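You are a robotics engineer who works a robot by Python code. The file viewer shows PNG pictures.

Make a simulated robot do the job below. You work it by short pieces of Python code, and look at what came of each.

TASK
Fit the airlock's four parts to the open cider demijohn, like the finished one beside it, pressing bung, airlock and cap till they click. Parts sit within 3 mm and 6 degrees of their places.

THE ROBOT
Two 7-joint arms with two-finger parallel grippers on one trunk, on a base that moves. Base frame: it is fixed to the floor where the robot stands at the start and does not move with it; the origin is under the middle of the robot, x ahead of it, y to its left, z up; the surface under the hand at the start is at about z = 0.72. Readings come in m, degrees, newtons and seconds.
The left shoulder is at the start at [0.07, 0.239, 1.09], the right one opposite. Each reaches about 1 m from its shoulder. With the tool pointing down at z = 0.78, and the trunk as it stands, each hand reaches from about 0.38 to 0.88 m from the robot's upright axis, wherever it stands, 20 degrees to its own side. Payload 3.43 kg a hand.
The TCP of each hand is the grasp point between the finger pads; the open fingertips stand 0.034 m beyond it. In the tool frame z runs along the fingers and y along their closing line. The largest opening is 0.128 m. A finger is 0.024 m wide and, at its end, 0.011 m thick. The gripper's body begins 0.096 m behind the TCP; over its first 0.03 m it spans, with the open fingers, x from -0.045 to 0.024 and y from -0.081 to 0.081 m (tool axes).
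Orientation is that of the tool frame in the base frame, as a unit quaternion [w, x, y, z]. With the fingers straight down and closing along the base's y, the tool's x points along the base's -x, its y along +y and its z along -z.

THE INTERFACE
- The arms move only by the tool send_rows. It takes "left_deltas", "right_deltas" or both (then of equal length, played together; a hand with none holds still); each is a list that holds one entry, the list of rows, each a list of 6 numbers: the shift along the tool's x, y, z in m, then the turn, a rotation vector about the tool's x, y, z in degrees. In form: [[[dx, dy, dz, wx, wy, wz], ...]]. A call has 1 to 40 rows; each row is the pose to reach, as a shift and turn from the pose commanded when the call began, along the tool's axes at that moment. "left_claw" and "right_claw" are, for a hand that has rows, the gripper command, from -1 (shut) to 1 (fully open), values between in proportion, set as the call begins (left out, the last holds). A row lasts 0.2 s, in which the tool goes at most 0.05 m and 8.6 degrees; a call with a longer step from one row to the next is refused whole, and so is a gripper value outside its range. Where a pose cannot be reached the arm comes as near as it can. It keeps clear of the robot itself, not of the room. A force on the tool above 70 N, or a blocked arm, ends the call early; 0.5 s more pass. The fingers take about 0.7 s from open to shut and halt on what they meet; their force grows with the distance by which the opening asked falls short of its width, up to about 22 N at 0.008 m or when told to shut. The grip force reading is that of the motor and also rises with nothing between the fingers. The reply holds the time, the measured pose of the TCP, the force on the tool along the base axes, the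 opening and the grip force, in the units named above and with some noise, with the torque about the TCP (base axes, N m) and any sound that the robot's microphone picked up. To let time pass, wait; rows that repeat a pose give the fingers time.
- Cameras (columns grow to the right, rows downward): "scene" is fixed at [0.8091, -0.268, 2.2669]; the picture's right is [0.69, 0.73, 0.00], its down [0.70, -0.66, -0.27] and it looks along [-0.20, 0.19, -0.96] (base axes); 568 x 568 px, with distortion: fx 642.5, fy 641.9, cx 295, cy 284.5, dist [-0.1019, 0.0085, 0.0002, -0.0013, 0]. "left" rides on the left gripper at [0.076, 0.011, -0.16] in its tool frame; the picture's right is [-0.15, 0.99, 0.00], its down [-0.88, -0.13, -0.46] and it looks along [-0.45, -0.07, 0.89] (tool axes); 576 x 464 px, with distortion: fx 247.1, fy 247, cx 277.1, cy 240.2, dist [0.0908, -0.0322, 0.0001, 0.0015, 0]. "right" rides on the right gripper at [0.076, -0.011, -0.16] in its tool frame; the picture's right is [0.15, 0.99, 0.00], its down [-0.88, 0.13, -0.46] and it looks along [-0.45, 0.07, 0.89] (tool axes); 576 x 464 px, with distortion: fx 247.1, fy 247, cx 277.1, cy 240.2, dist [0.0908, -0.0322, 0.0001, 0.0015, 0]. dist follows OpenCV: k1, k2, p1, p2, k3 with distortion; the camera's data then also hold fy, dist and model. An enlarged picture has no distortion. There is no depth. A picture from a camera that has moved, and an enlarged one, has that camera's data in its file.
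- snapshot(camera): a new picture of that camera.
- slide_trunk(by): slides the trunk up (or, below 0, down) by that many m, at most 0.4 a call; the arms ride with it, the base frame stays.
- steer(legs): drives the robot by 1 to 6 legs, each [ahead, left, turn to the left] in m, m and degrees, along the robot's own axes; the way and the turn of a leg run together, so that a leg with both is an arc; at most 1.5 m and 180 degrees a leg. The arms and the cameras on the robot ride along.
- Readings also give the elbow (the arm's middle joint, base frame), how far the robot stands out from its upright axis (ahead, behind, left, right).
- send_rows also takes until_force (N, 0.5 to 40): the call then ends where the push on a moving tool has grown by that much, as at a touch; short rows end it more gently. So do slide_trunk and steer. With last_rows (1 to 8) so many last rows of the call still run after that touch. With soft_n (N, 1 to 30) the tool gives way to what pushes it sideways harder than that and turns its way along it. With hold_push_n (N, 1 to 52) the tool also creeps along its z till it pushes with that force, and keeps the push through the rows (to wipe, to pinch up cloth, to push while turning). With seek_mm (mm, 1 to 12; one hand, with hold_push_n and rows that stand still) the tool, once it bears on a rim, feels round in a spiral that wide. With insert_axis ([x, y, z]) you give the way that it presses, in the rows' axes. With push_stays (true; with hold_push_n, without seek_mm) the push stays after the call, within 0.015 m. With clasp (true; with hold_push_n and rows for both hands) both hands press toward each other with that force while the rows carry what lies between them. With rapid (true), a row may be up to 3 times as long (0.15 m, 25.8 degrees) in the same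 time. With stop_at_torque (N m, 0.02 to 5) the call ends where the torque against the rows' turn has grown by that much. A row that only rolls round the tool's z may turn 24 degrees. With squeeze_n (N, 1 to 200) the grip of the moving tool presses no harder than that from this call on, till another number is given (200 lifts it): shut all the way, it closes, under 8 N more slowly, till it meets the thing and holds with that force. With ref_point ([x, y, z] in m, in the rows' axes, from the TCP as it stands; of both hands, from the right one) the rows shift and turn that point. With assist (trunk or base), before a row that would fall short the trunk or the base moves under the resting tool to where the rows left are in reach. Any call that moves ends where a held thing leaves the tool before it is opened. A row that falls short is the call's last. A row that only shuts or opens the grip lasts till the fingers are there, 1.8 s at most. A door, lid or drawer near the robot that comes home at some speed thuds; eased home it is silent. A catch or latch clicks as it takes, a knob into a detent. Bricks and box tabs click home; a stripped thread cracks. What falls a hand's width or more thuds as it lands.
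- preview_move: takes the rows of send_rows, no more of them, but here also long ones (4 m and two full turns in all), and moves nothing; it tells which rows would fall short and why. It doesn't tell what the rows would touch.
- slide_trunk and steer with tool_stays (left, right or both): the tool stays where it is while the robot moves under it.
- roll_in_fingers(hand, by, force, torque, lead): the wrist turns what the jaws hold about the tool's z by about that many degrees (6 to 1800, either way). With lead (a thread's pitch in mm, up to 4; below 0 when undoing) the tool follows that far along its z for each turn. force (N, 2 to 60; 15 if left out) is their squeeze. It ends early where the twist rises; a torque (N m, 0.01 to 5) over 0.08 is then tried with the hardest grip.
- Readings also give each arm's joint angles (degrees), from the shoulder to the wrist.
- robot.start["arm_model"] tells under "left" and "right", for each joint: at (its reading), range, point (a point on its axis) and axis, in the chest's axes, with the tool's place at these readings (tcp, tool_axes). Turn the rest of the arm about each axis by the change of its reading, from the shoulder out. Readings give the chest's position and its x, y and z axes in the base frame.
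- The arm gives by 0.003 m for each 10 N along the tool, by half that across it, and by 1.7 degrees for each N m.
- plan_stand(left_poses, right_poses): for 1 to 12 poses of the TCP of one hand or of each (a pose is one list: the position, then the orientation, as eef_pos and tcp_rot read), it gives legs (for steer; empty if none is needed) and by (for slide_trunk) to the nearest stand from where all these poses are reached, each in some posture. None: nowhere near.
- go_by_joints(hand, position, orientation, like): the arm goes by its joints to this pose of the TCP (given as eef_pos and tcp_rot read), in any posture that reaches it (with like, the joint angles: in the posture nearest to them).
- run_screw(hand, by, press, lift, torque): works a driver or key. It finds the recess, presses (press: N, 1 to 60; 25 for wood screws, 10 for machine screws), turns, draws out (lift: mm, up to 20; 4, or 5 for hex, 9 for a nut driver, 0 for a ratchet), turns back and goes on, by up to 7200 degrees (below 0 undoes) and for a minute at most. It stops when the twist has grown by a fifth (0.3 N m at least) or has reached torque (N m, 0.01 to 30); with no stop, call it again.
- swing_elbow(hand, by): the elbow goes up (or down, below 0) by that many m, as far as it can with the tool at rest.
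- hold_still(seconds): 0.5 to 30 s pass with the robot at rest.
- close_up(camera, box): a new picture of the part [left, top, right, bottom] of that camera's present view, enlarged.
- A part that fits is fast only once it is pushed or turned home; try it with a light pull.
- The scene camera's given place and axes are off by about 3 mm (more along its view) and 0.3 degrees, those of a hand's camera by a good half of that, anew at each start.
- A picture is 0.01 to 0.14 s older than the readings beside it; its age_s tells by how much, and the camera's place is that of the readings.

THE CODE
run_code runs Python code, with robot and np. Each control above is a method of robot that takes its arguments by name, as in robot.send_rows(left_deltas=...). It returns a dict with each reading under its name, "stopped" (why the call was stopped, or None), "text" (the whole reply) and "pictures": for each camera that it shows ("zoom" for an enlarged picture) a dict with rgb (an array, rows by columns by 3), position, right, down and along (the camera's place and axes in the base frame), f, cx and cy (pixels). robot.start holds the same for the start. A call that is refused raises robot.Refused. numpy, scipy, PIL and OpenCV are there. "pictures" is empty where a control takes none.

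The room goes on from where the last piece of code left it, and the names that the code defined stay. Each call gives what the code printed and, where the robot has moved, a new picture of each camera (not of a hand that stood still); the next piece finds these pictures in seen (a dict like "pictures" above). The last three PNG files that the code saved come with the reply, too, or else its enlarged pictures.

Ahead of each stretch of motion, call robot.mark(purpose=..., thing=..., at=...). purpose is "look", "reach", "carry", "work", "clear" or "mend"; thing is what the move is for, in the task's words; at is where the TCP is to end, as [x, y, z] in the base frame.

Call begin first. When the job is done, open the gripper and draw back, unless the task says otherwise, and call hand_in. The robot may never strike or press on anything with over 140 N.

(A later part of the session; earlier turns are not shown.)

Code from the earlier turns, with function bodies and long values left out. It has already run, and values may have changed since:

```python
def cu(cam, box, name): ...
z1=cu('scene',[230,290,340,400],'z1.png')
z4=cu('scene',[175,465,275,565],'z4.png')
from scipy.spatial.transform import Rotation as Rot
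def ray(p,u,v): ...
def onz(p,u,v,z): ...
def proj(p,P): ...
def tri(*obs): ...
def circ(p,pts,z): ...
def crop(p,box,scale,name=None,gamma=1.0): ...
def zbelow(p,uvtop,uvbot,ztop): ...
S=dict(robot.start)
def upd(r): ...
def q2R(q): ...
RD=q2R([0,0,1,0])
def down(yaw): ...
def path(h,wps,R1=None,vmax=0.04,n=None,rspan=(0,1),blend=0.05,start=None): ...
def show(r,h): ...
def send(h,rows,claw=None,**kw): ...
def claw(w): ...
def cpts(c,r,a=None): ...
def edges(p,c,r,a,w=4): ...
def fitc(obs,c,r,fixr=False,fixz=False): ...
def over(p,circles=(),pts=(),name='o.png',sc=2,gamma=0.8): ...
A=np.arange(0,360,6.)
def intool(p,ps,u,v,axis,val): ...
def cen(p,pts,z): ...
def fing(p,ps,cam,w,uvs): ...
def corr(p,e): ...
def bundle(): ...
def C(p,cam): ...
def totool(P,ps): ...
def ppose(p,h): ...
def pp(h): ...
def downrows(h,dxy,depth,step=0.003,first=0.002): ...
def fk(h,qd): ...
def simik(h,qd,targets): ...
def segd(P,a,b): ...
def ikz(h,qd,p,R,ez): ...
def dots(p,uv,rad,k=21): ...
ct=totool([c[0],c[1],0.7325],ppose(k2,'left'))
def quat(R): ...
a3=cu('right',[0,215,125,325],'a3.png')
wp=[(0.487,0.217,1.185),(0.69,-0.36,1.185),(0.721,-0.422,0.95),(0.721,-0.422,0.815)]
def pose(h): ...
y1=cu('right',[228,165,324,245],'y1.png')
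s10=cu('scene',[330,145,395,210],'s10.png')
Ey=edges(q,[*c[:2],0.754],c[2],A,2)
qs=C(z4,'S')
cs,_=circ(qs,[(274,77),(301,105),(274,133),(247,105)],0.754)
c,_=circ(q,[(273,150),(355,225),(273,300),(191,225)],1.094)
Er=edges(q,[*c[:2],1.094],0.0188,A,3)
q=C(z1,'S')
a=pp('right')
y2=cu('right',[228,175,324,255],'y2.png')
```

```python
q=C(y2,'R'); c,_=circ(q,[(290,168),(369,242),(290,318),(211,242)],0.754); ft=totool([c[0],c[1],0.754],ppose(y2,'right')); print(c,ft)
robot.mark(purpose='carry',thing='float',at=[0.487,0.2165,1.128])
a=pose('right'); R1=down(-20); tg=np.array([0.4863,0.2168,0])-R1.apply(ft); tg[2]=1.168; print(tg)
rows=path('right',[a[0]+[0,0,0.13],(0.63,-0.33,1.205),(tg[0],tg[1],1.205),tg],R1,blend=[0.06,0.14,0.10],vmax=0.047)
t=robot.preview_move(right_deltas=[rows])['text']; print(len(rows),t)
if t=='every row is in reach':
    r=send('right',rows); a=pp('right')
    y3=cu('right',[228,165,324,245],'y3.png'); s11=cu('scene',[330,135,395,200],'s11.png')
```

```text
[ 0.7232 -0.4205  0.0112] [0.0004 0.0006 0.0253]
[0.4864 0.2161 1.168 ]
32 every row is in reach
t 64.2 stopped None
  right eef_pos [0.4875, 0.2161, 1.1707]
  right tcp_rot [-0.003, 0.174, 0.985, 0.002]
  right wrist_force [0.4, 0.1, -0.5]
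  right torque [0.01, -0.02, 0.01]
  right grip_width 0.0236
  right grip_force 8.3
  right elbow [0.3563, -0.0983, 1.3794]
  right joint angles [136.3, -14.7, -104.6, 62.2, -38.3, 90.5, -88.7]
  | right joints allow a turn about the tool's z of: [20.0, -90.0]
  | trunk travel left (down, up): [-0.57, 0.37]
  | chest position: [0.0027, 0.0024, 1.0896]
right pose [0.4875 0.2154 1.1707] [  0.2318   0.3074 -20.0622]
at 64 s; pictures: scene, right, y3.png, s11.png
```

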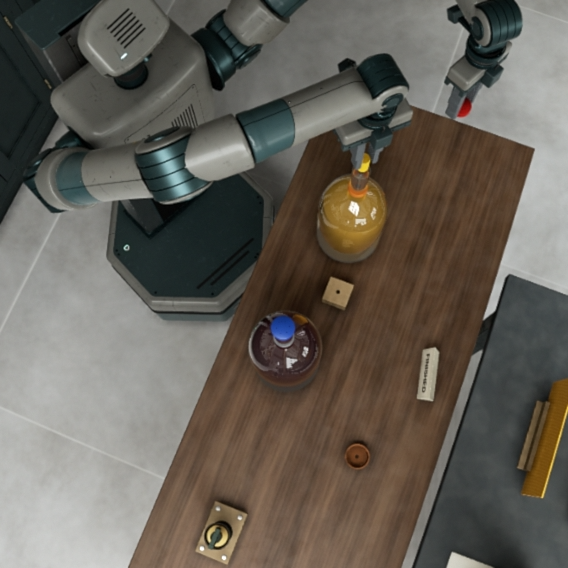

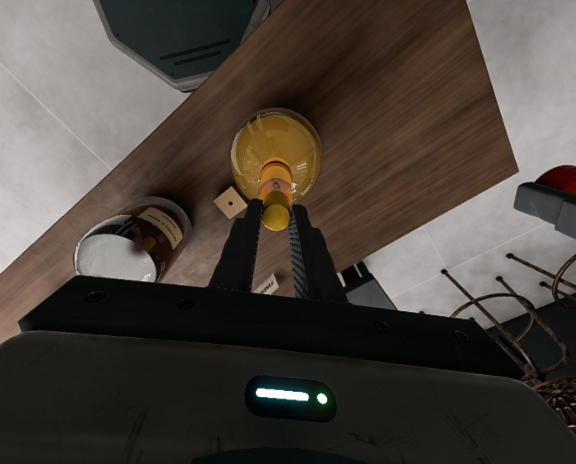

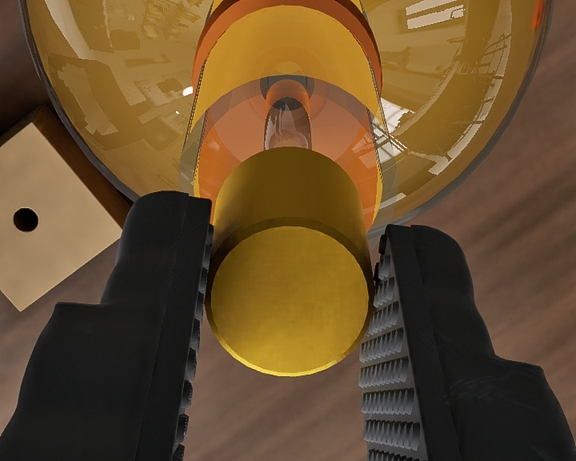

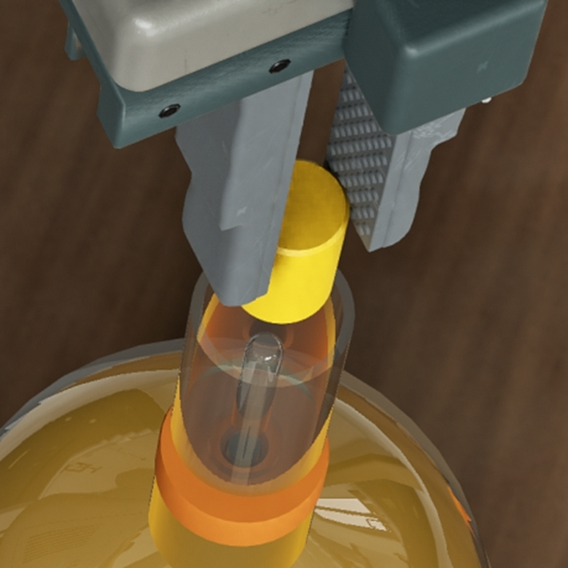

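```python
pa=ppose(y3,'right'); q=C(y3,'R')
c,_=circ(q,[(288,76),(183,170),(394,170),(215,105),(362,104)],1.092); E=edges(q,[*c[:2],1.092],0.019,np.arange(90,232,5.),4); f=fitc([(q,E)],[*c[:2],1.092],0.019,fixz=True)
fb=pa[0]+pa[1].apply(ft+[0,0,0.034]); print('rim',f,'float bottom',fb,'offset',f[0]-fb)
q=C(s11,'S')
for z in (1.108,1.110,1.112):
    c,_=circ(q,[(245,308),(283,324),(315,314),(334,288)],z); print(z,c)
w8=cu('left',[0,150,96,250],'w8.png')
```

```text
rim (array([0.487 , 0.2154, 1.092 ]), 0.01931, 0.036) float bottom [0.4871 0.2158 1.1114] offset [-0.0001 -0.0004 -0.0194]
1.108 [0.4862 0.2182 0.012 ]
1.11 [0.4868 0.2173 0.012 ]
1.112 [0.4873 0.2165 0.012 ]
at 64 s; pictures: w8.png
```

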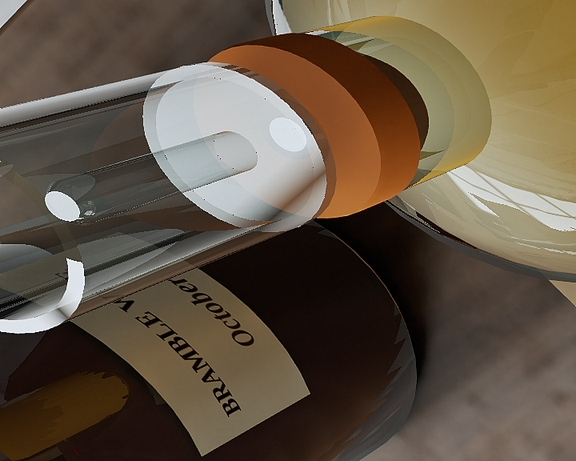

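```python
r=send('right',downrows('right',(-0.0002,-0.0003),0.0415,step=0.005,first=0.004),until_force=3.5)
w9=cu('left',[0,160,96,260],'w9.png'); y4=cu('right',[228,170,324,250],'y4.png'); s12=cu('scene',[330,145,395,210],'s12.png')
```

```text
t 66.4 stopped None
  right eef_pos [0.4872, 0.215, 1.1302]
  right tcp_rot [-0.003, 0.174, 0.985, 0.003]
  right wrist_force [-0.3, 0.2, 0.3]
  right torque [-0.01, 0.0, -0.02]
  right grip_width 0.0236
  right grip_force 8.8
  right elbow [0.3699, -0.1085, 1.3673]
  right joint angles [134.1, -13.6, -105.4, 68.3, -40.4, 85.4, -86.1]
  | right joints allow a turn about the tool's z of: [30.0, -100.0]
  | trunk travel left (down, up): [-0.57, 0.37]
  | chest position: [0.0027, 0.0024, 1.0896]
at 66 s; pictures: scene, right, w9.png, y4.png, s12.png
```

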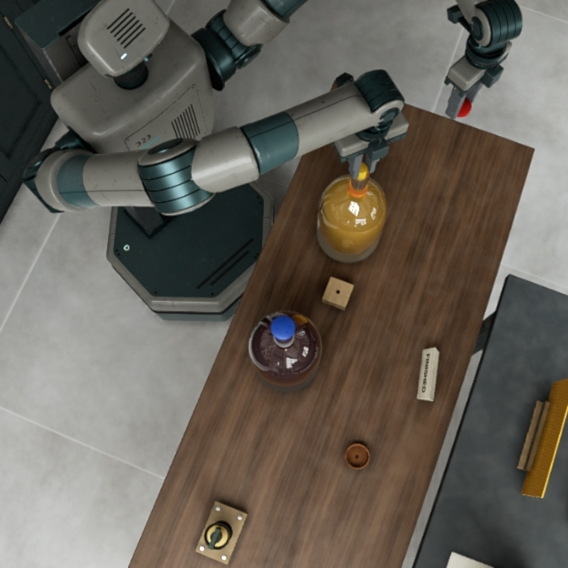

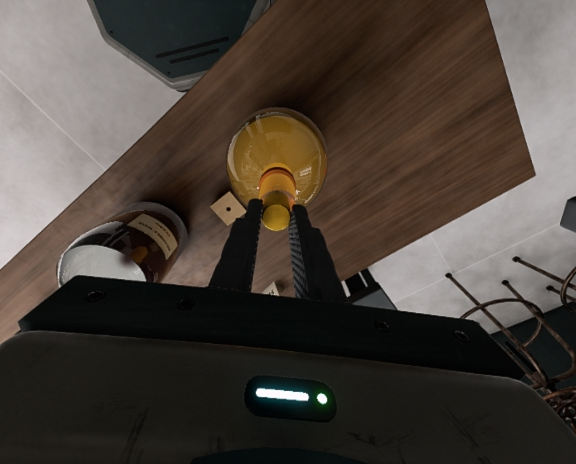

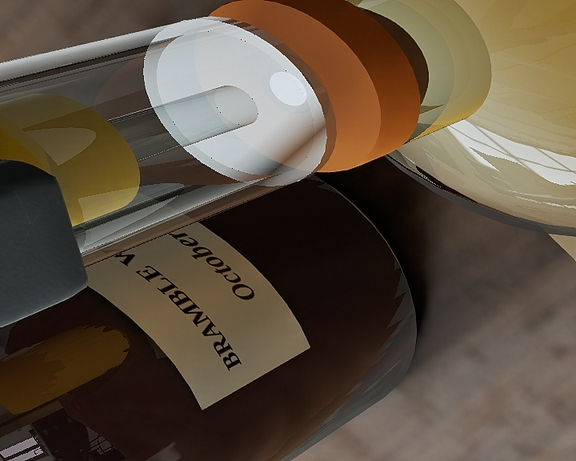

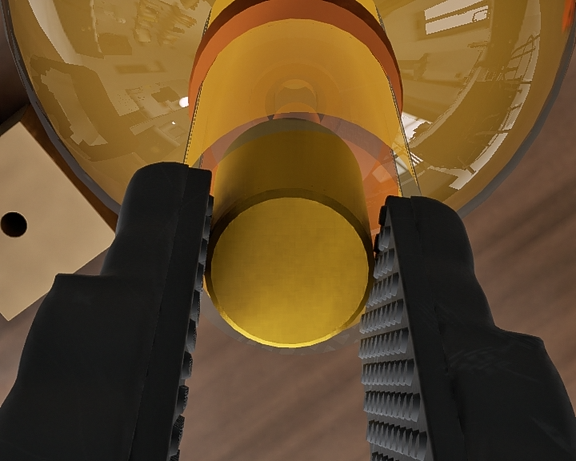

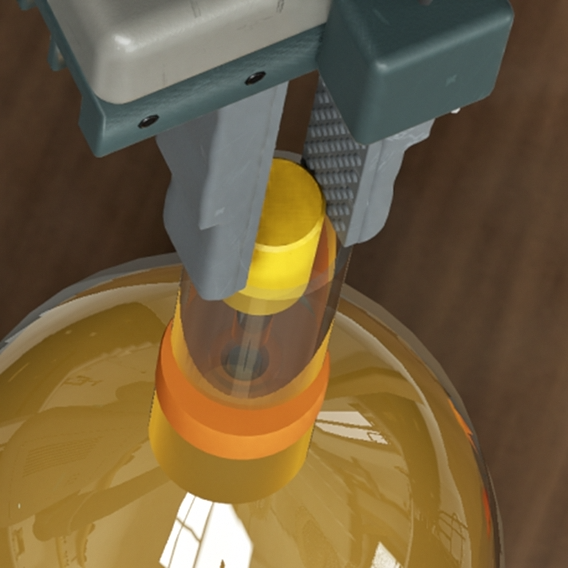

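```python
robot.mark(purpose='clear',thing='float',at=[0.47,0.0,1.19])
r=send('right',[[0]*6],claw(0.05))
w10=cu('left',[0,150,96,250],'w10.png'); y5=cu('right',[228,165,324,245],'y5.png'); s13=cu('scene',[330,145,395,210],'s13.png')
```

```text
t 67.0 stopped None
  right eef_pos [0.487, 0.2152, 1.1301]
  right tcp_rot [0.002, 0.174, 0.985, -0.001]
  right wrist_force [-0.4, -0.3, 0.4]
  right torque [-0.01, 0.0, 0.02]
  right grip_width 0.0507
  right grip_force 0.1
  right elbow [0.367, -0.1076, 1.3688]
  right joint angles [134.3, -13.8, -105.5, 68.2, -40.5, 85.6, -86.1]
  | right joints allow a turn about the tool's z of: [30.0, -100.0]
  | trunk travel left (down, up): [-0.57, 0.37]
  | chest position: [0.0026, 0.0025, 1.0896]
at 67 s; pictures: scene, right, w10.png, y5.png, s13.png
```

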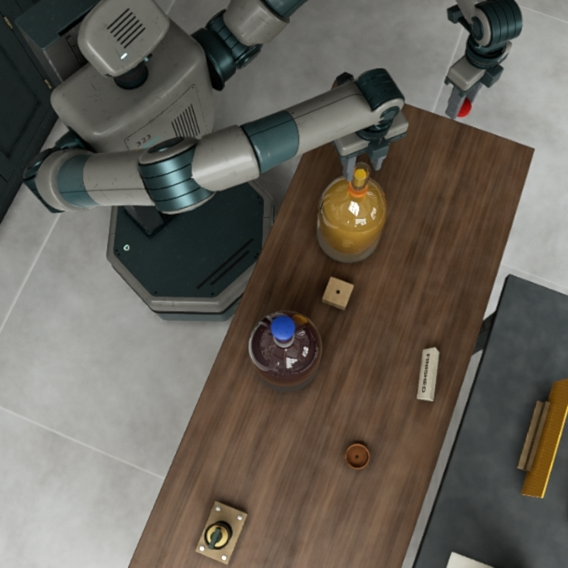

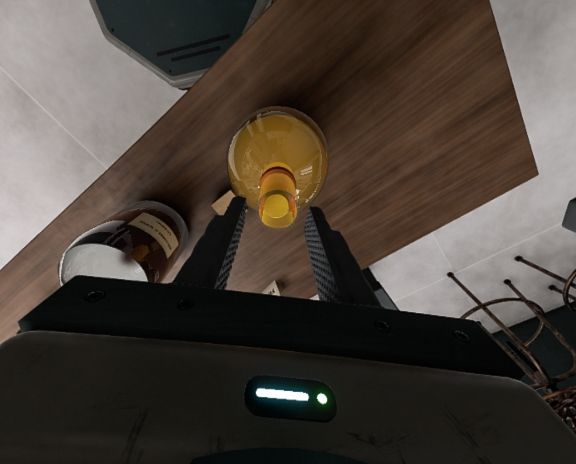

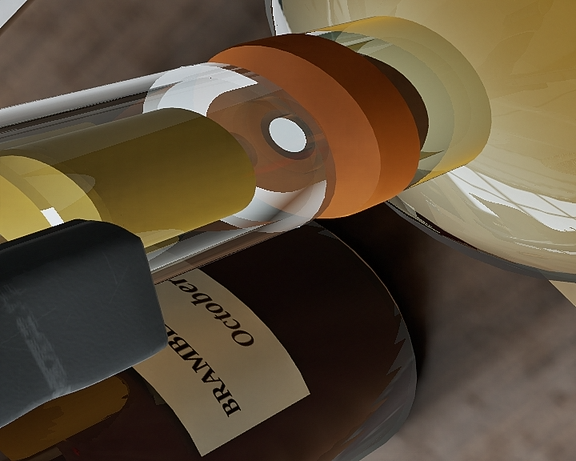

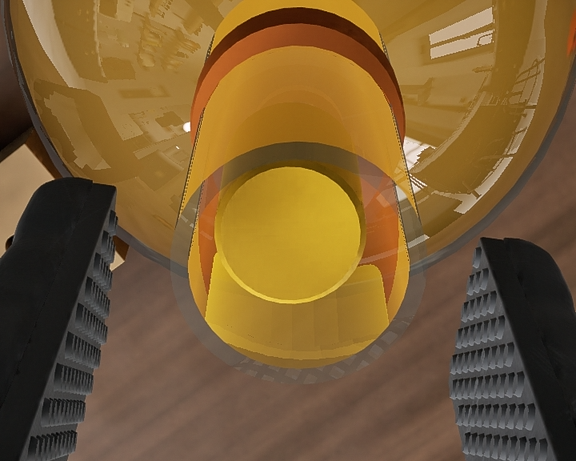

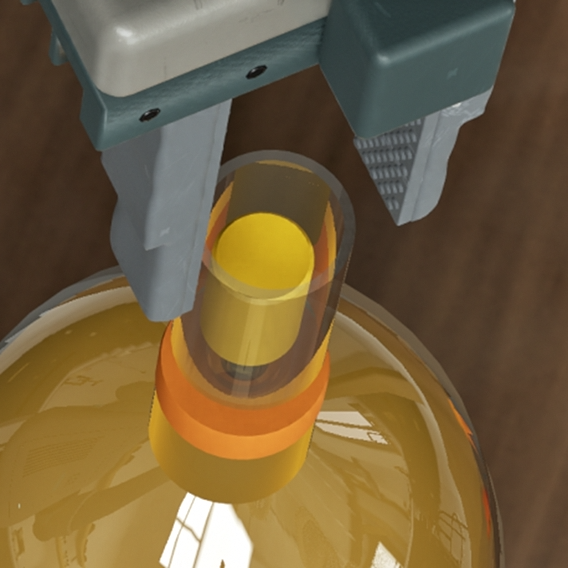

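```python
qr,qs,ql=C(y5,'R'),C(s13,'S'),C(w10,'L')
c,_=circ(qr,[(298,142),(425,262),(297,384),(171,262)],1.092); Er1=edges(qr,[*c[:2],1.092],c[2],A,3); Er2=edges(qs,[0.4864,0.2167,1.092],0.019,A,3)
rim=fitc([(qr,Er1),(qs,Er2)],[0.4864,0.2167,1.092],0.019); print('rim',rim, fitc([(qr,Er1)],[0.4864,0.2167,1.092],0.019,fixz=True),fitc([(qs,Er2)],[0.4864,0.2167,1.092],0.019,fixz=True))
print('float top',tri((qr,291,233),(qs,264.5,256)), 'rim', tri((qr,298,260),(qs,273,225)))
for z in (1.073,1.075,1.077): print(z,circ(qr,[(291,167),(360,233),(291,299),(221,233)],z)[0],circ(qs,[(265,212),(313,256),(217,256),(232,224),(298,224)],z)[0])
for z in (1.039,1.041,1.043): print('bot',z,circ(qs,[(201,325),(215,354),(249,367),(285,353),(300,325)],z)[0],circ(ql,[(180,108),(225,126),(256,178),(240,210)],z)[0])
over(qs,[([0.4864,0.2167,1.075],0.0112),([0.4864,0.2167,1.041],0.012)],name='o1.png')
over(ql,[([0.4862,0.2166,1.075],0.0112),([0.4862,0.2166,1.041],0.012),([0.4862,0.2166,1.031],0.019),([0.4862,0.2166,1.092],0.019)],name='o2.png')
```

```text
rim (array([0.4863, 0.2166, 1.092 ]), 0.01904, 0.089) (array([0.4863, 0.2165, 1.092 ]), 0.01902, 0.023) (array([0.4865, 0.2167, 1.092 ]), 0.01901, 0.064)
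float top (array([0.4864, 0.2156, 1.0766]), [0.3, 0.3]) rim (array([0.4859, 0.2168, 1.0905]), [0.4, 0.4])
1.073 [0.4876 0.2149 0.0111] [0.4857 0.2175 0.0113]
1.075 [0.4869 0.2151 0.011 ] [0.4862 0.2166 0.0113]
1.077 [0.4862 0.2153 0.0109] [0.4867 0.2158 0.0112]
bot 1.039 [0.4859 0.2164 0.0119] [0.4874 0.2132 0.0119]
bot 1.041 [0.4865 0.2156 0.0119] [0.4871 0.2152 0.0118]
bot 1.043 [0.487  0.2148 0.0119] [0.4869 0.2172 0.0117]
at 67 s; pictures: o1.png, o2.png
```

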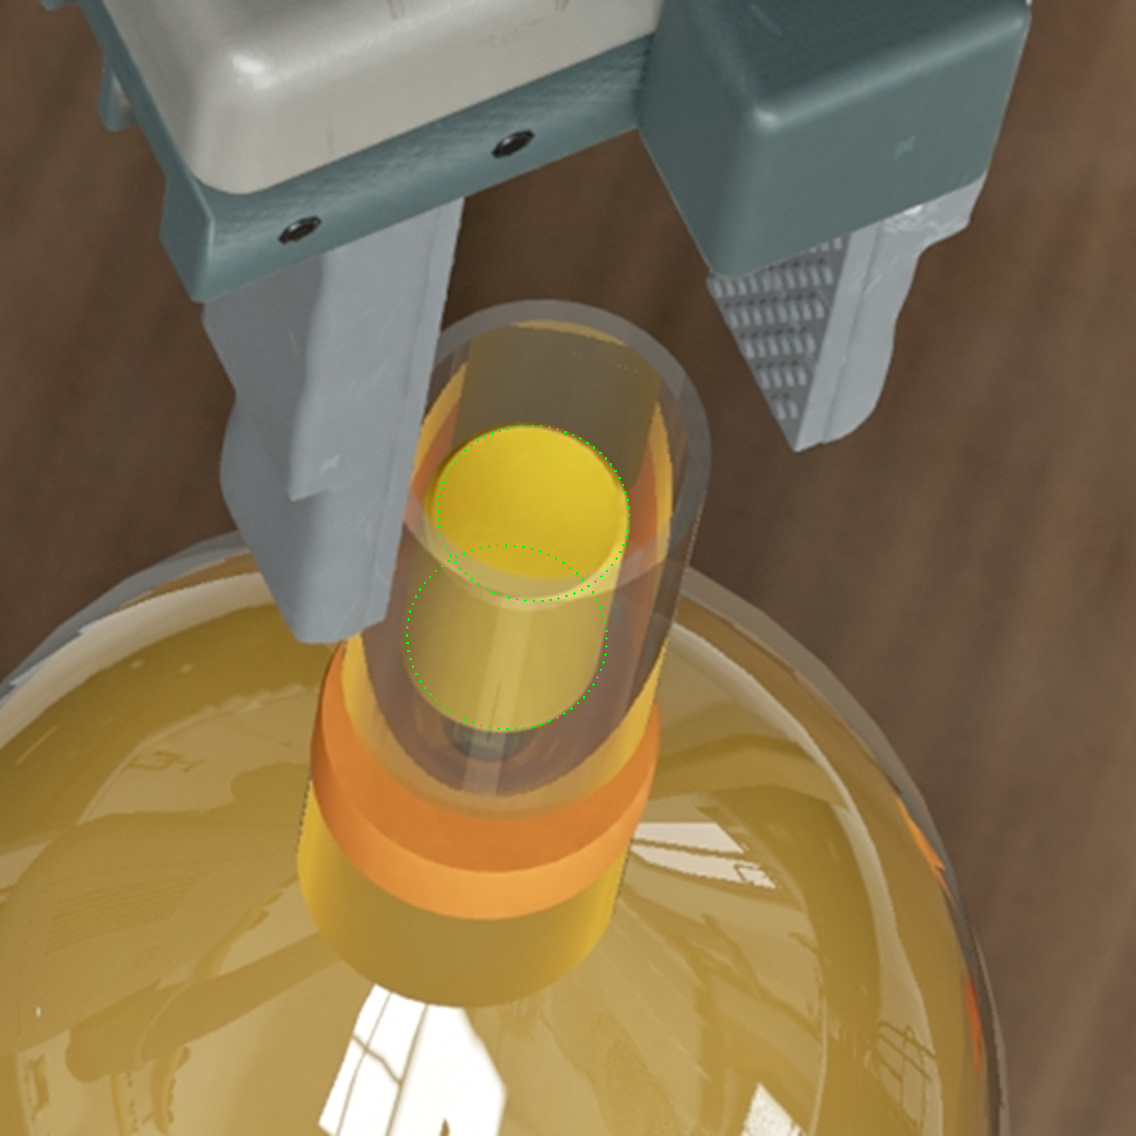

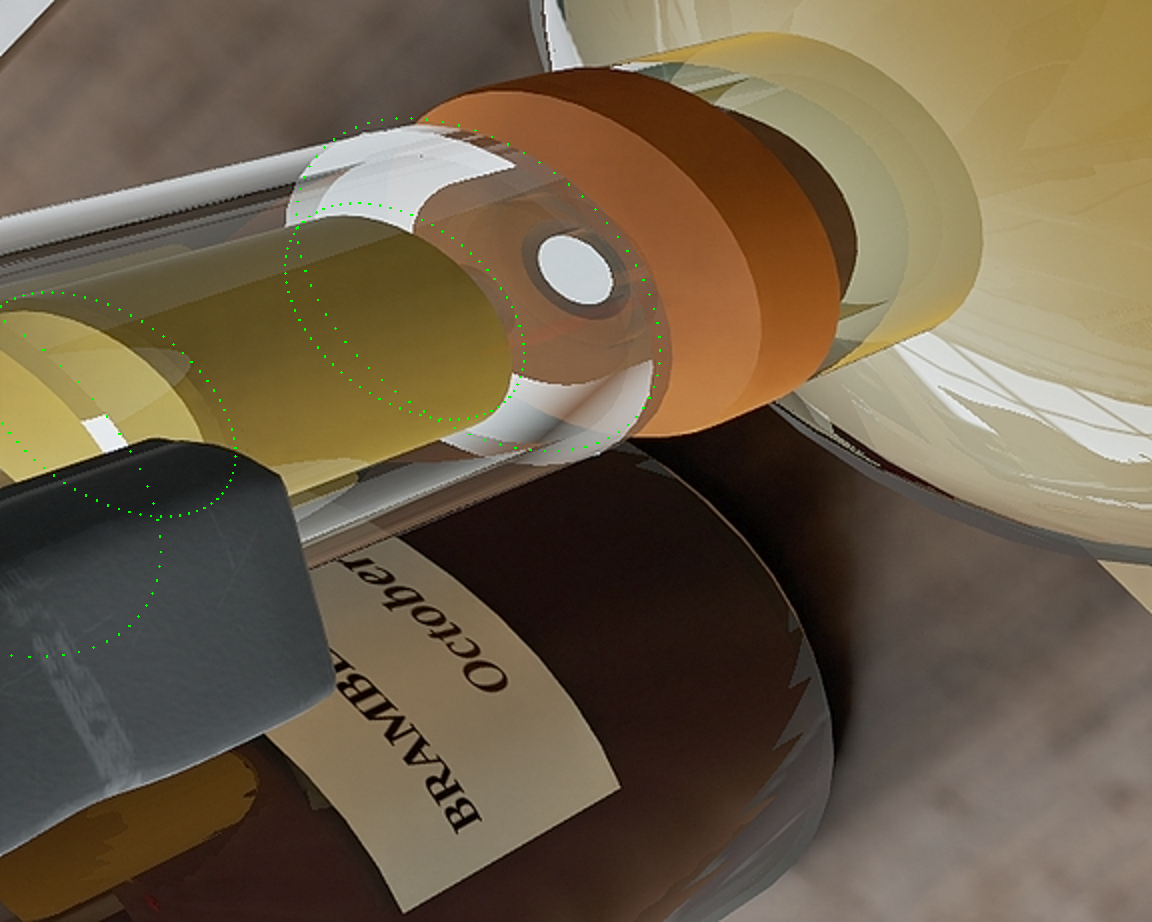

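```python
robot.mark(purpose='carry',thing='cap',at=[0.486,0.216,1.128])
ar=pose('right'); al=pp('left')
tg=np.array([0.4863,0.2166,0])-down(0).apply(ct); tg[2]=1.145
rr=path('right',[ar[0]+[0,0,0.03],(0.465,-0.03,1.19)],down(-5),blend=0.03,n=11)
rl=path('left',[(0.50,0.30,1.165),tg],down(0),blend=0.08,n=13)
rr=rr+[rr[-1]]*2
t=robot.preview_move(right_deltas=[rr],left_deltas=[rl])['text']; print(t)
if t=='every row is in reach':
    r=upd(robot.send_rows(right_deltas=[rr],left_deltas=[rl],right_claw=1)); show(r,'left'); print(r['right_eef_pos'])
    k3=cu('left',[230,170,326,250],'k3.png'); s14=cu('scene',[330,138,395,203],'s14.png')
    u,v=proj(robot.snapshot(camera='right')['pictures']['right'],[0.486,0.217,1.095])[0]; print(u,v)
    RB=[int(min(u-55,466)),int(v-45),int(min(u-55,466))+110,int(v+45)]
    k4=cu('right',RB,'k4.png')
```

```text
left pose [0.5295 0.4613 1.1386] [-0.1626 -0.2289  0.0181]
every row is in reach
t 70.2 stopped None
  left eef_pos [0.4849, 0.2156, 1.1457]
  left tcp_rot [-0.001, -0.001, 1.0, 0.0]
  left wrist_force [0.0, 0.2, 0.3]
  left torque [0.01, -0.05, 0.06]
  left grip_width 0.0432
  left grip_force 21.9
  left elbow [0.2746, 0.4836, 1.3754]
  left joint angles [-32.9, 141.6, 59.4, 108.4, 132.7, -87.4, 56.8]
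  | left joints allow a turn about the tool's z of: [240.0, -120.0]
  | right joints allow a turn about the tool's z of: [310.0, -90.0]
  | trunk travel left (down, up): [-0.57, 0.37]
  | chest position: [0.0024, -0.0005, 1.0897]
[0.4665, -0.0313, 1.1886]
509.8324159813065 225.8950746158264
at 70 s; pictures: scene, right, left, k3.png, s14.png, k4.png
```

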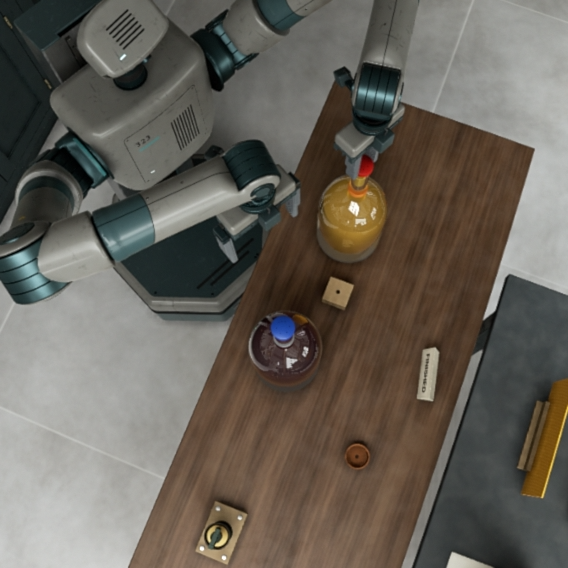

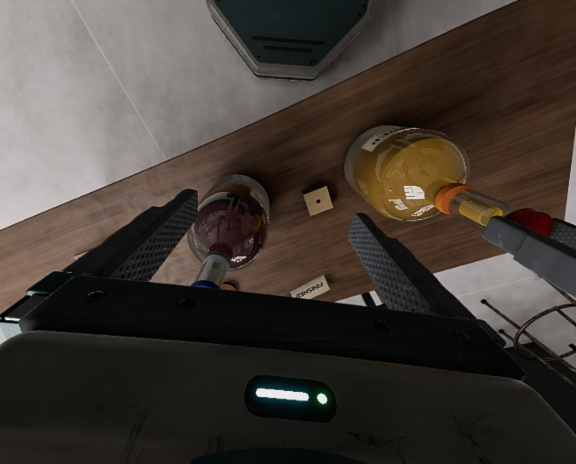

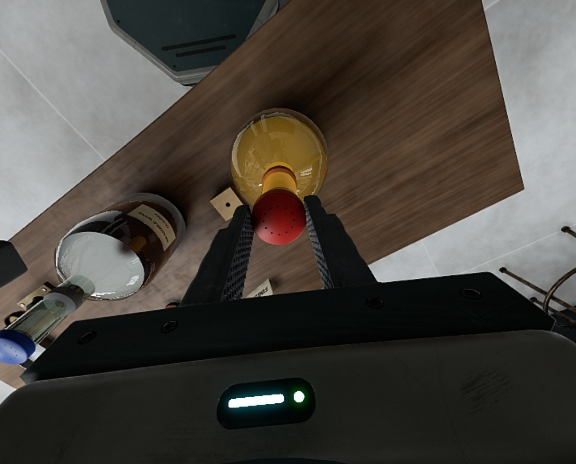

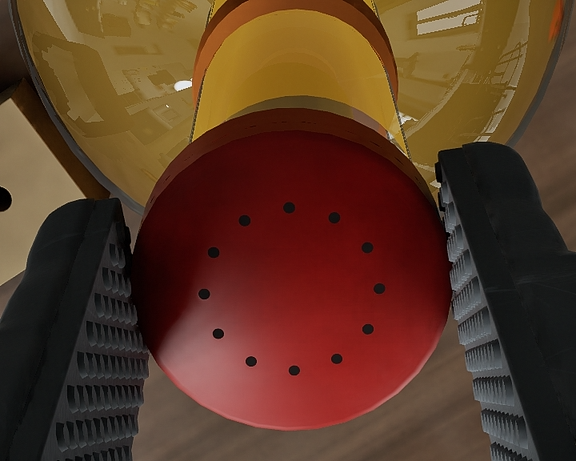

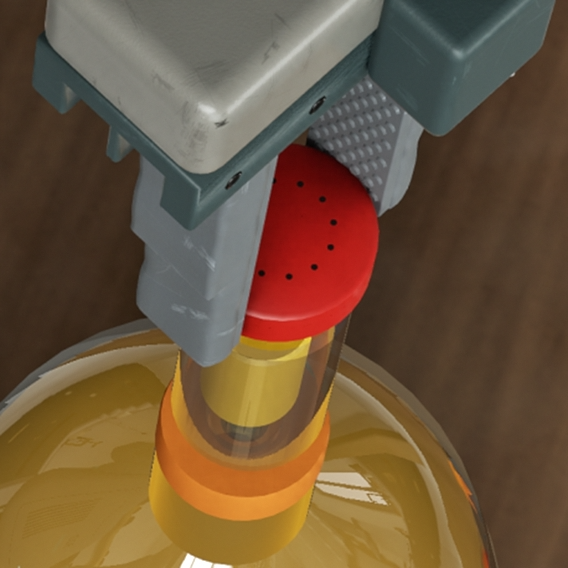

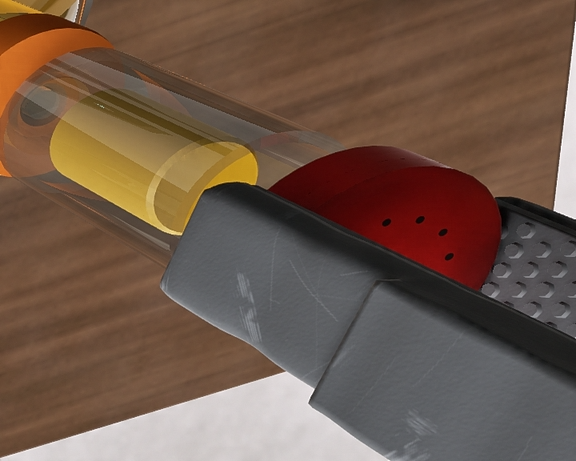

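```python
pa=ppose(k3,'left'); q=C(k3,'L'); print(pa[0],(pa[1]*RD.inv()).as_rotvec(degrees=True))
D3=dots(k3,(292,289),105); zc=pa[0][2]-0.0231; cc,_=circ(q,D3,zc); print(len(D3),'cap',cc,zc)
c,_=circ(q,[(298,96),(240,111),(360,112)],1.092); E=edges(q,[*c[:2],1.092],c[2],np.arange(135,215,3.),3); print('rim',fitc([(q,E)],[*c[:2],1.092],0.019,fixz=True,fixr=True))
c,_=circ(q,[(297,9),(225,42),(372,45)],1.0305); E_=edges(q,[*c[:2],1.0305],c[2],np.arange(120,240,3.),3); print('body bottom',fitc([(q,E_)],[*c[:2],1.0305],0.019,fixz=True,fixr=True))
over(q,[],np.r_[E,E_],name='o1.png')
qs=C(s14,'S'); Ds=[(300,184),(322.5,199.5),(333.5,222.5),(330.5,247),(314,267),(289,276.5),(262,273)]
qr=C(k4,'R'); Dr=[(386.5,222.5),(420,219.5),(443,232.5),(448.5,256.5)]
for z in (1.120,1.122,1.124): print(z,circ(qs,Ds,z)[0],fitc([(qr,Dr)],[0.486,0.216,z],0.012,fixr=True,fixz=True)[0],circ(q,D3,z)[0])
over(qr,[([0.4863,0.2166,1.092],0.019),([0.4863,0.2166,1.018],0.0205)],name='o2.png')
```

```text
[0.4853 0.217  1.1449] [-0.0595  0.1307 -0.0653]
12 cap [0.4859 0.2175 0.0121] 1.121838581826997
rim (array([0.4857, 0.2189, 1.092 ]), 0.019, 0.029)
body bottom (array([0.4857, 0.2188, 1.0305]), 0.019, 0.039)
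1.12 [0.4856 0.2165 0.012 ] [0.4861 0.2158 1.12  ] [0.4867 0.2174 0.0122]
1.122 [0.4861 0.2157 0.012 ] [0.4854 0.2135 1.122 ] [0.4859 0.2175 0.0121]
1.124 [0.4867 0.2148 0.012 ] [0.4847 0.2113 1.124 ] [0.4851 0.2177 0.0119]
at 70 s; pictures: o1.png, o2.png
```

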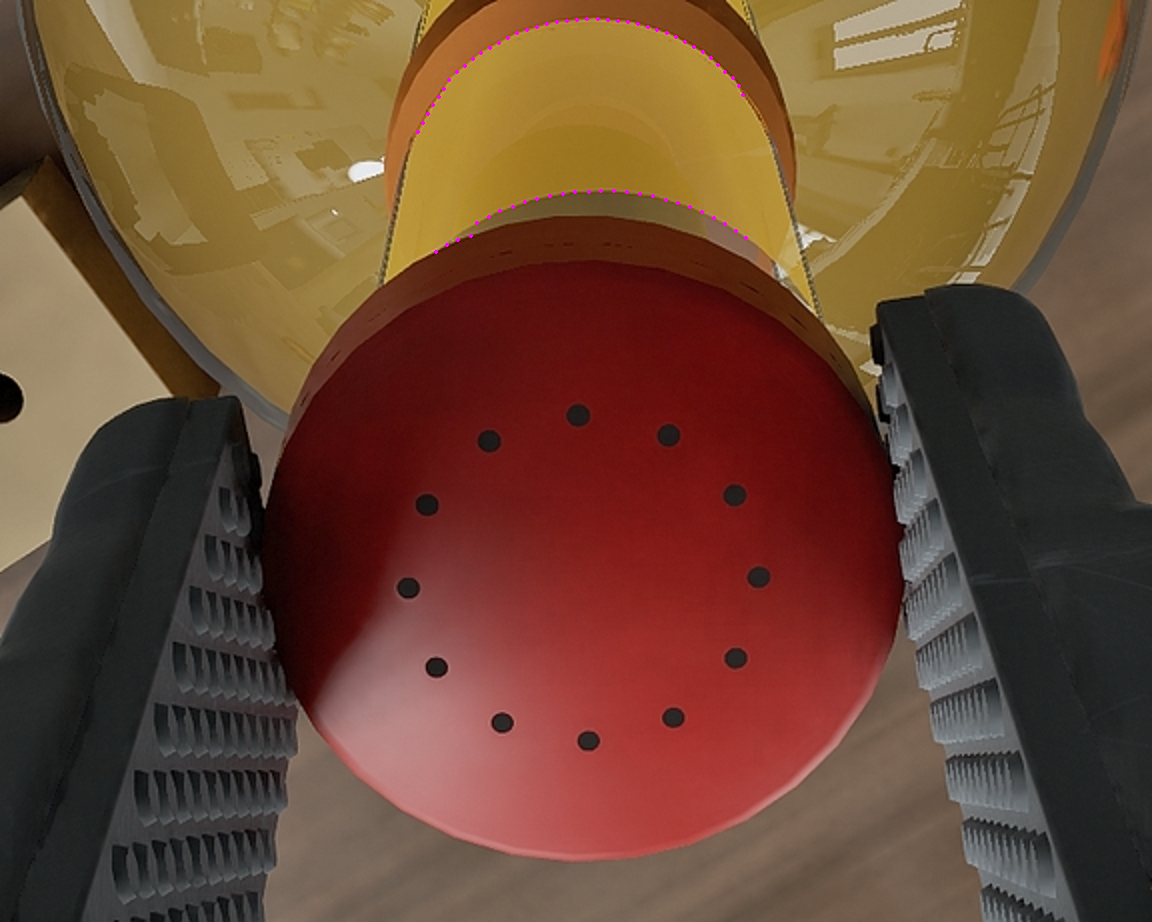

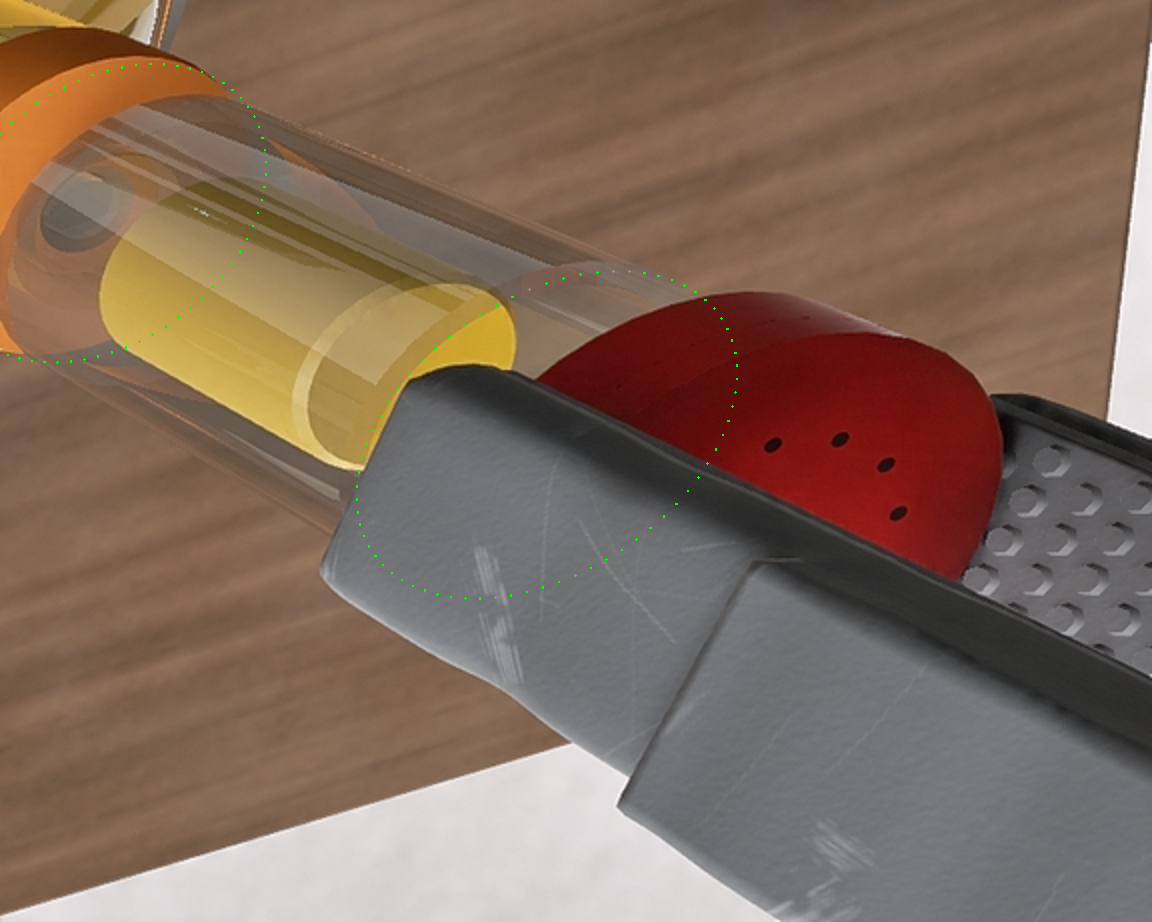

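```python
robot.mark(purpose='work',thing='cap',at=[0.4855,0.2165,1.118])
r=send('left',downrows('left',(0.0,0.0012),0.035,step=0.003,first=0.003),until_force=12)
k5=cu('right',RB,'k5.png'); s15=cu('scene',[330,145,395,210],'s15.png'); k6=cu('left',[230,170,326,250],'k6.png')
```

```text
t 73.0 stopped stopped in row 12 (left hand): the force on the tool changed by as much as was asked; the commanded pose now lies on the row's line, as far along as the tool got
  left eef_pos [0.4861, 0.2167, 1.1198]
  left tcp_rot [0.001, 0.0, 1.0, -0.001]
  left wrist_force [-0.6, 0.7, 0.1]
  left torque [0.03, 0.04, 0.03]
  left grip_width 0.0432
  left grip_force 21.2
  left elbow [0.2798, 0.4874, 1.3703]
  left joint angles [-33.9, 141.0, 57.8, 111.4, 130.8, -84.1, 57.8]
  | left joints allow a turn about the tool's z of: [240.0, -120.0]
  | trunk travel left (down, up): [-0.57, 0.37]
  | chest position: [0.0023, -0.0005, 1.0895]
  | heard: snap
  | stopped in row 12 (left hand): the force on the tool changed by as much as was asked; the commanded pose now lies on the row's line, as far along as the tool got
at 73 s; pictures: scene, left, k5.png, s15.png, k6.png
```

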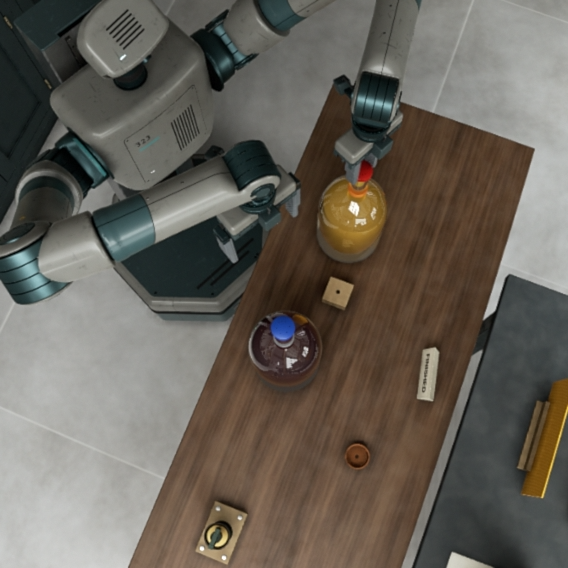

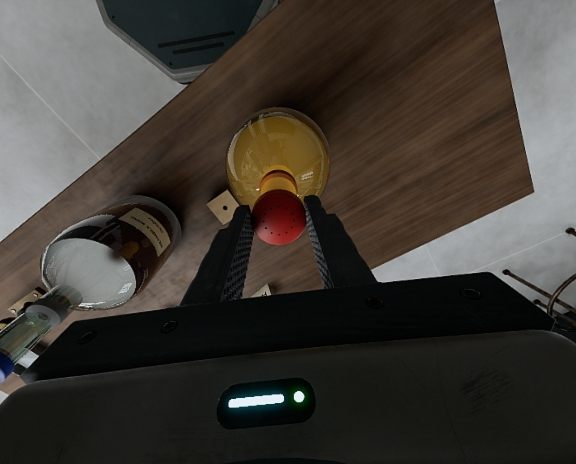

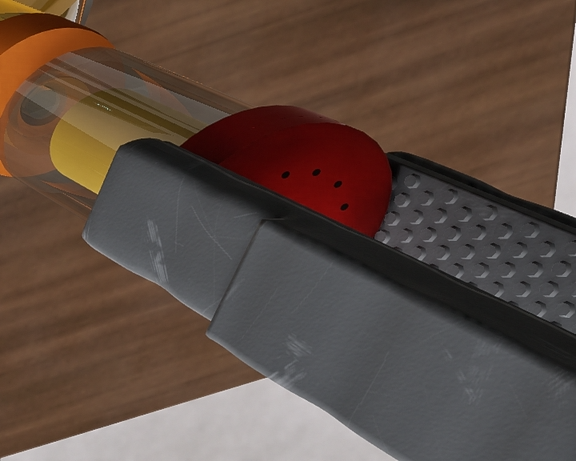

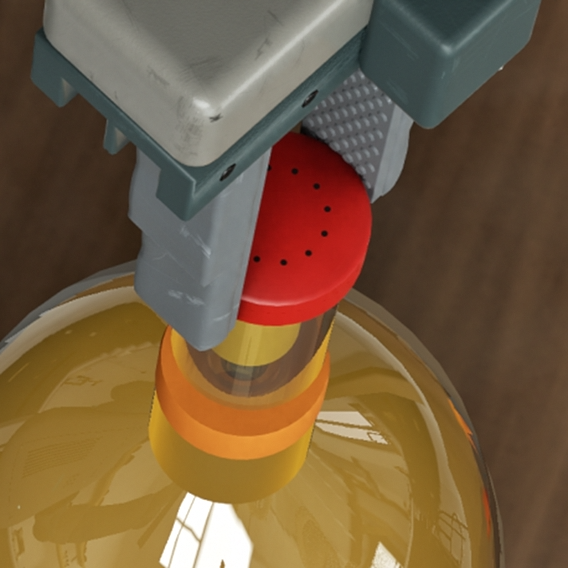

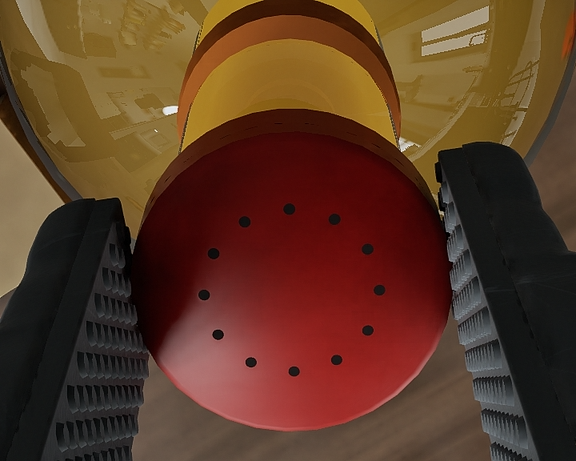

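```python
r=send('left',[[0,0,-z,0,0,0] for z in (0.0007,0.0014,0.0021,0.0028,0.0035)],until_force=3)
k7=cu('right',RB,'k7.png')
```

```text
t 74.2 stopped stopped in row 3 (left hand): the force on the tool changed by as much as was asked; the commanded pose now lies on the row's line, as far along as the tool got
  left eef_pos [0.4858, 0.2166, 1.1198]
  left tcp_rot [0.002, 0.0, 1.0, 0.0]
  left wrist_force [0.4, 1.9, -0.9]
  left torque [0.04, -0.04, 0.02]
  left grip_width 0.0432
  left grip_force 22.1
  left elbow [0.279, 0.4877, 1.3693]
  left joint angles [-33.7, 141.0, 57.7, 111.6, 130.8, -83.9, 57.9]
  | left joints allow a turn about the tool's z of: [240.0, -120.0]
  | trunk travel left (down, up): [-0.57, 0.37]
  | chest position: [0.0025, -0.0003, 1.0898]
  | stopped in row 3 (left hand): the force on the tool changed by as much as was asked; the commanded pose now lies on the row's line, as far along as the tool got
at 74 s; pictures: scene, k7.png
```

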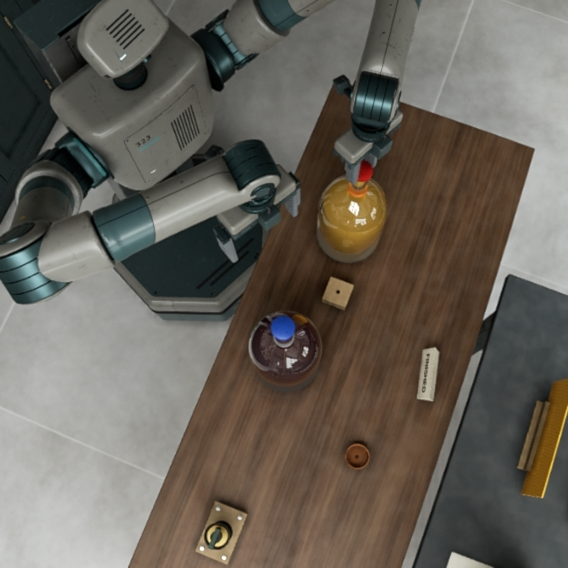

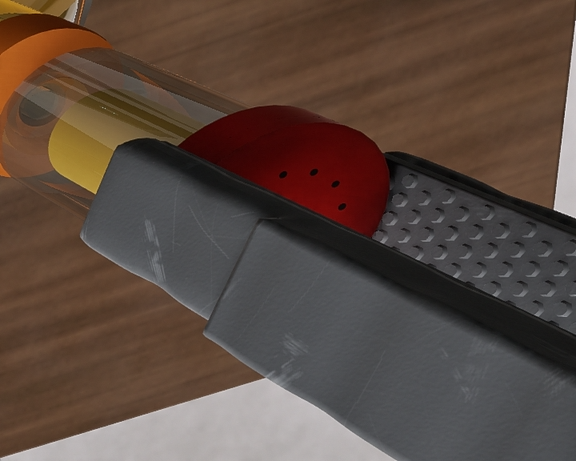

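```python
robot.mark(purpose='clear',thing='cap',at=[0.48,0.40,1.19])
r=send('left',[[0]*6],1)
a=pose('left')
r=send('left',path('left',[a[0]+[0,0,0.06],(0.48,0.40,1.19)],None,blend=0.04))
e1=cu('scene',[330,145,395,210],'e1.png'); e2=cu('right',[420,165,550,270],'e2.png')
u,v=proj(robot.snapshot(camera='left')['pictures']['left'],[0.486,0.217,1.06])[0]
e3=cu('left',[int(u-60),int(v-48),int(u+60),int(v+48)],'e3.png')
```

```text
t 74.9 stopped None
  left eef_pos [0.4844, 0.2161, 1.1189]
  left tcp_rot [0.001, 0.0, 1.0, -0.001]
  left wrist_force [0.2, -2.0, 0.6]
  left torque [0.0, -0.02, -0.03]
  left grip_width 0.1281
  left grip_force 0.2
  left elbow [0.279, 0.4877, 1.3693]
  left joint angles [-33.7, 141.0, 57.7, 111.5, 130.9, -84.0, 57.8]
  | left joints allow a turn about the tool's z of: [240.0, -120.0]
  | trunk travel left (down, up): [-0.57, 0.37]
  | chest position: [0.0024, -0.0005, 1.0897]
t 77.2 stopped None
  left eef_pos [0.4794, 0.3997, 1.192]
  left tcp_rot [0.0, 0.001, 1.0, 0.0]
  left wrist_force [0.1, 0.3, 0.3]
  left torque [-0.03, 0.0, -0.02]
  left grip_width 0.1281
  left grip_force 0.1
  left elbow [0.2044, 0.5713, 1.3278]
  left joint angles [-25.2, 125.9, 53.1, 98.5, 126.2, -104.2, 37.0]
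  | left joints allow a turn about the tool's z of: [210.0, -150.0]
  | trunk travel left (down, up): [-0.57, 0.37]
  | chest position: [0.0038, 0.0015, 1.0889]
at 77 s; pictures: scene, left, e1.png, e2.png, e3.png
```

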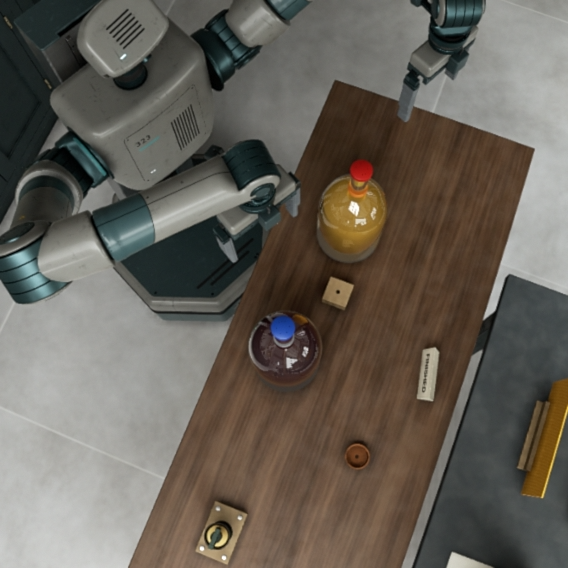

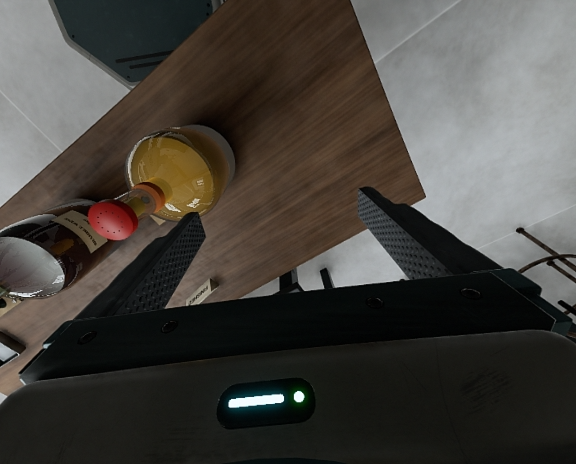

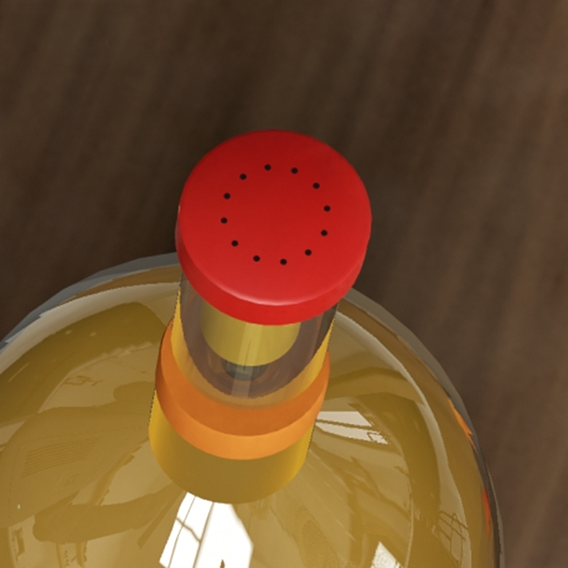

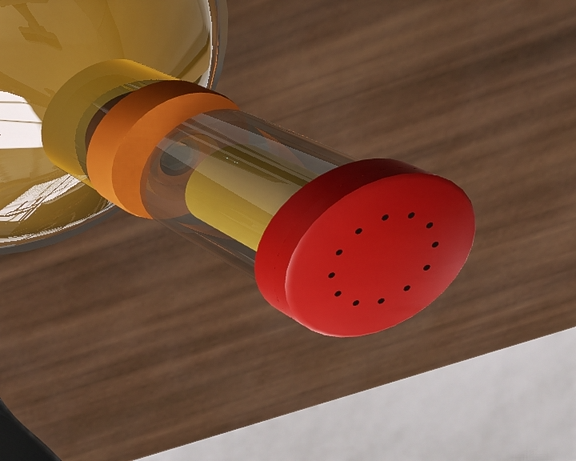

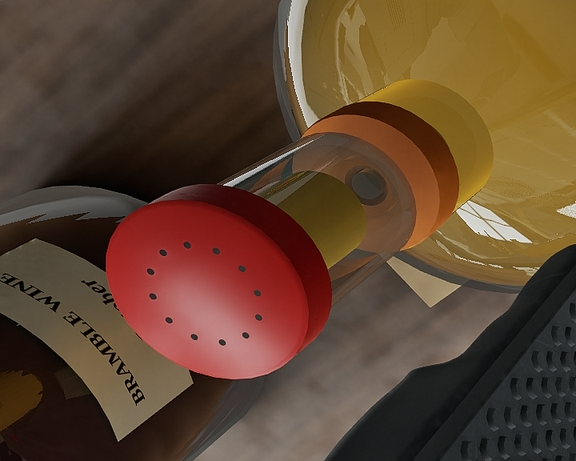

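```python
qs,qr=C(e1,'S'),C(e2,'R')
Ds=dots(e1,(275,214),62,15); Dr=[(385,217),(411,215),(429,225),(435,244),(426,267),(407,288),(381,300),(356,302),(338,293),(331,275),(339,252),(359,231)]
Dl=[(187,245),(216,251),(242,269),(257,293),(258,317),(246,335),(222,342),(194,337),(168,320),(152,296),(150,271),(163,253)]
print('red cap',len(Ds),fitc([(qs,Ds),(qr,Dr),(C(e3,'L'),Dl)],[0.486,0.217,1.096],0.012))
Db=[(190+u/4-.5,120+v/4-.5) for u,v in [(311,157),(379,164),(435,204),(462,266),(455,333),(414,388),(350,415),(282,408),(226,368),(199,306),(206,239),(248,185)]]
print('blue cap',fitc([(C(z1,'S'),Db),(C(a3,'R'),[(77,358),(49,367),(39,388)])],[0.611,-0.118,1.096],0.012))
```

```text
red cap 12 (array([0.4864, 0.2162, 1.0956]), 0.01209, 0.634)
blue cap (array([ 0.6103, -0.1175,  1.0963]), 0.01198, 0.057)
at 77 s; pictures: none, as the robot has not moved
```

Request:
hand_in()

```text
Handed in.
```

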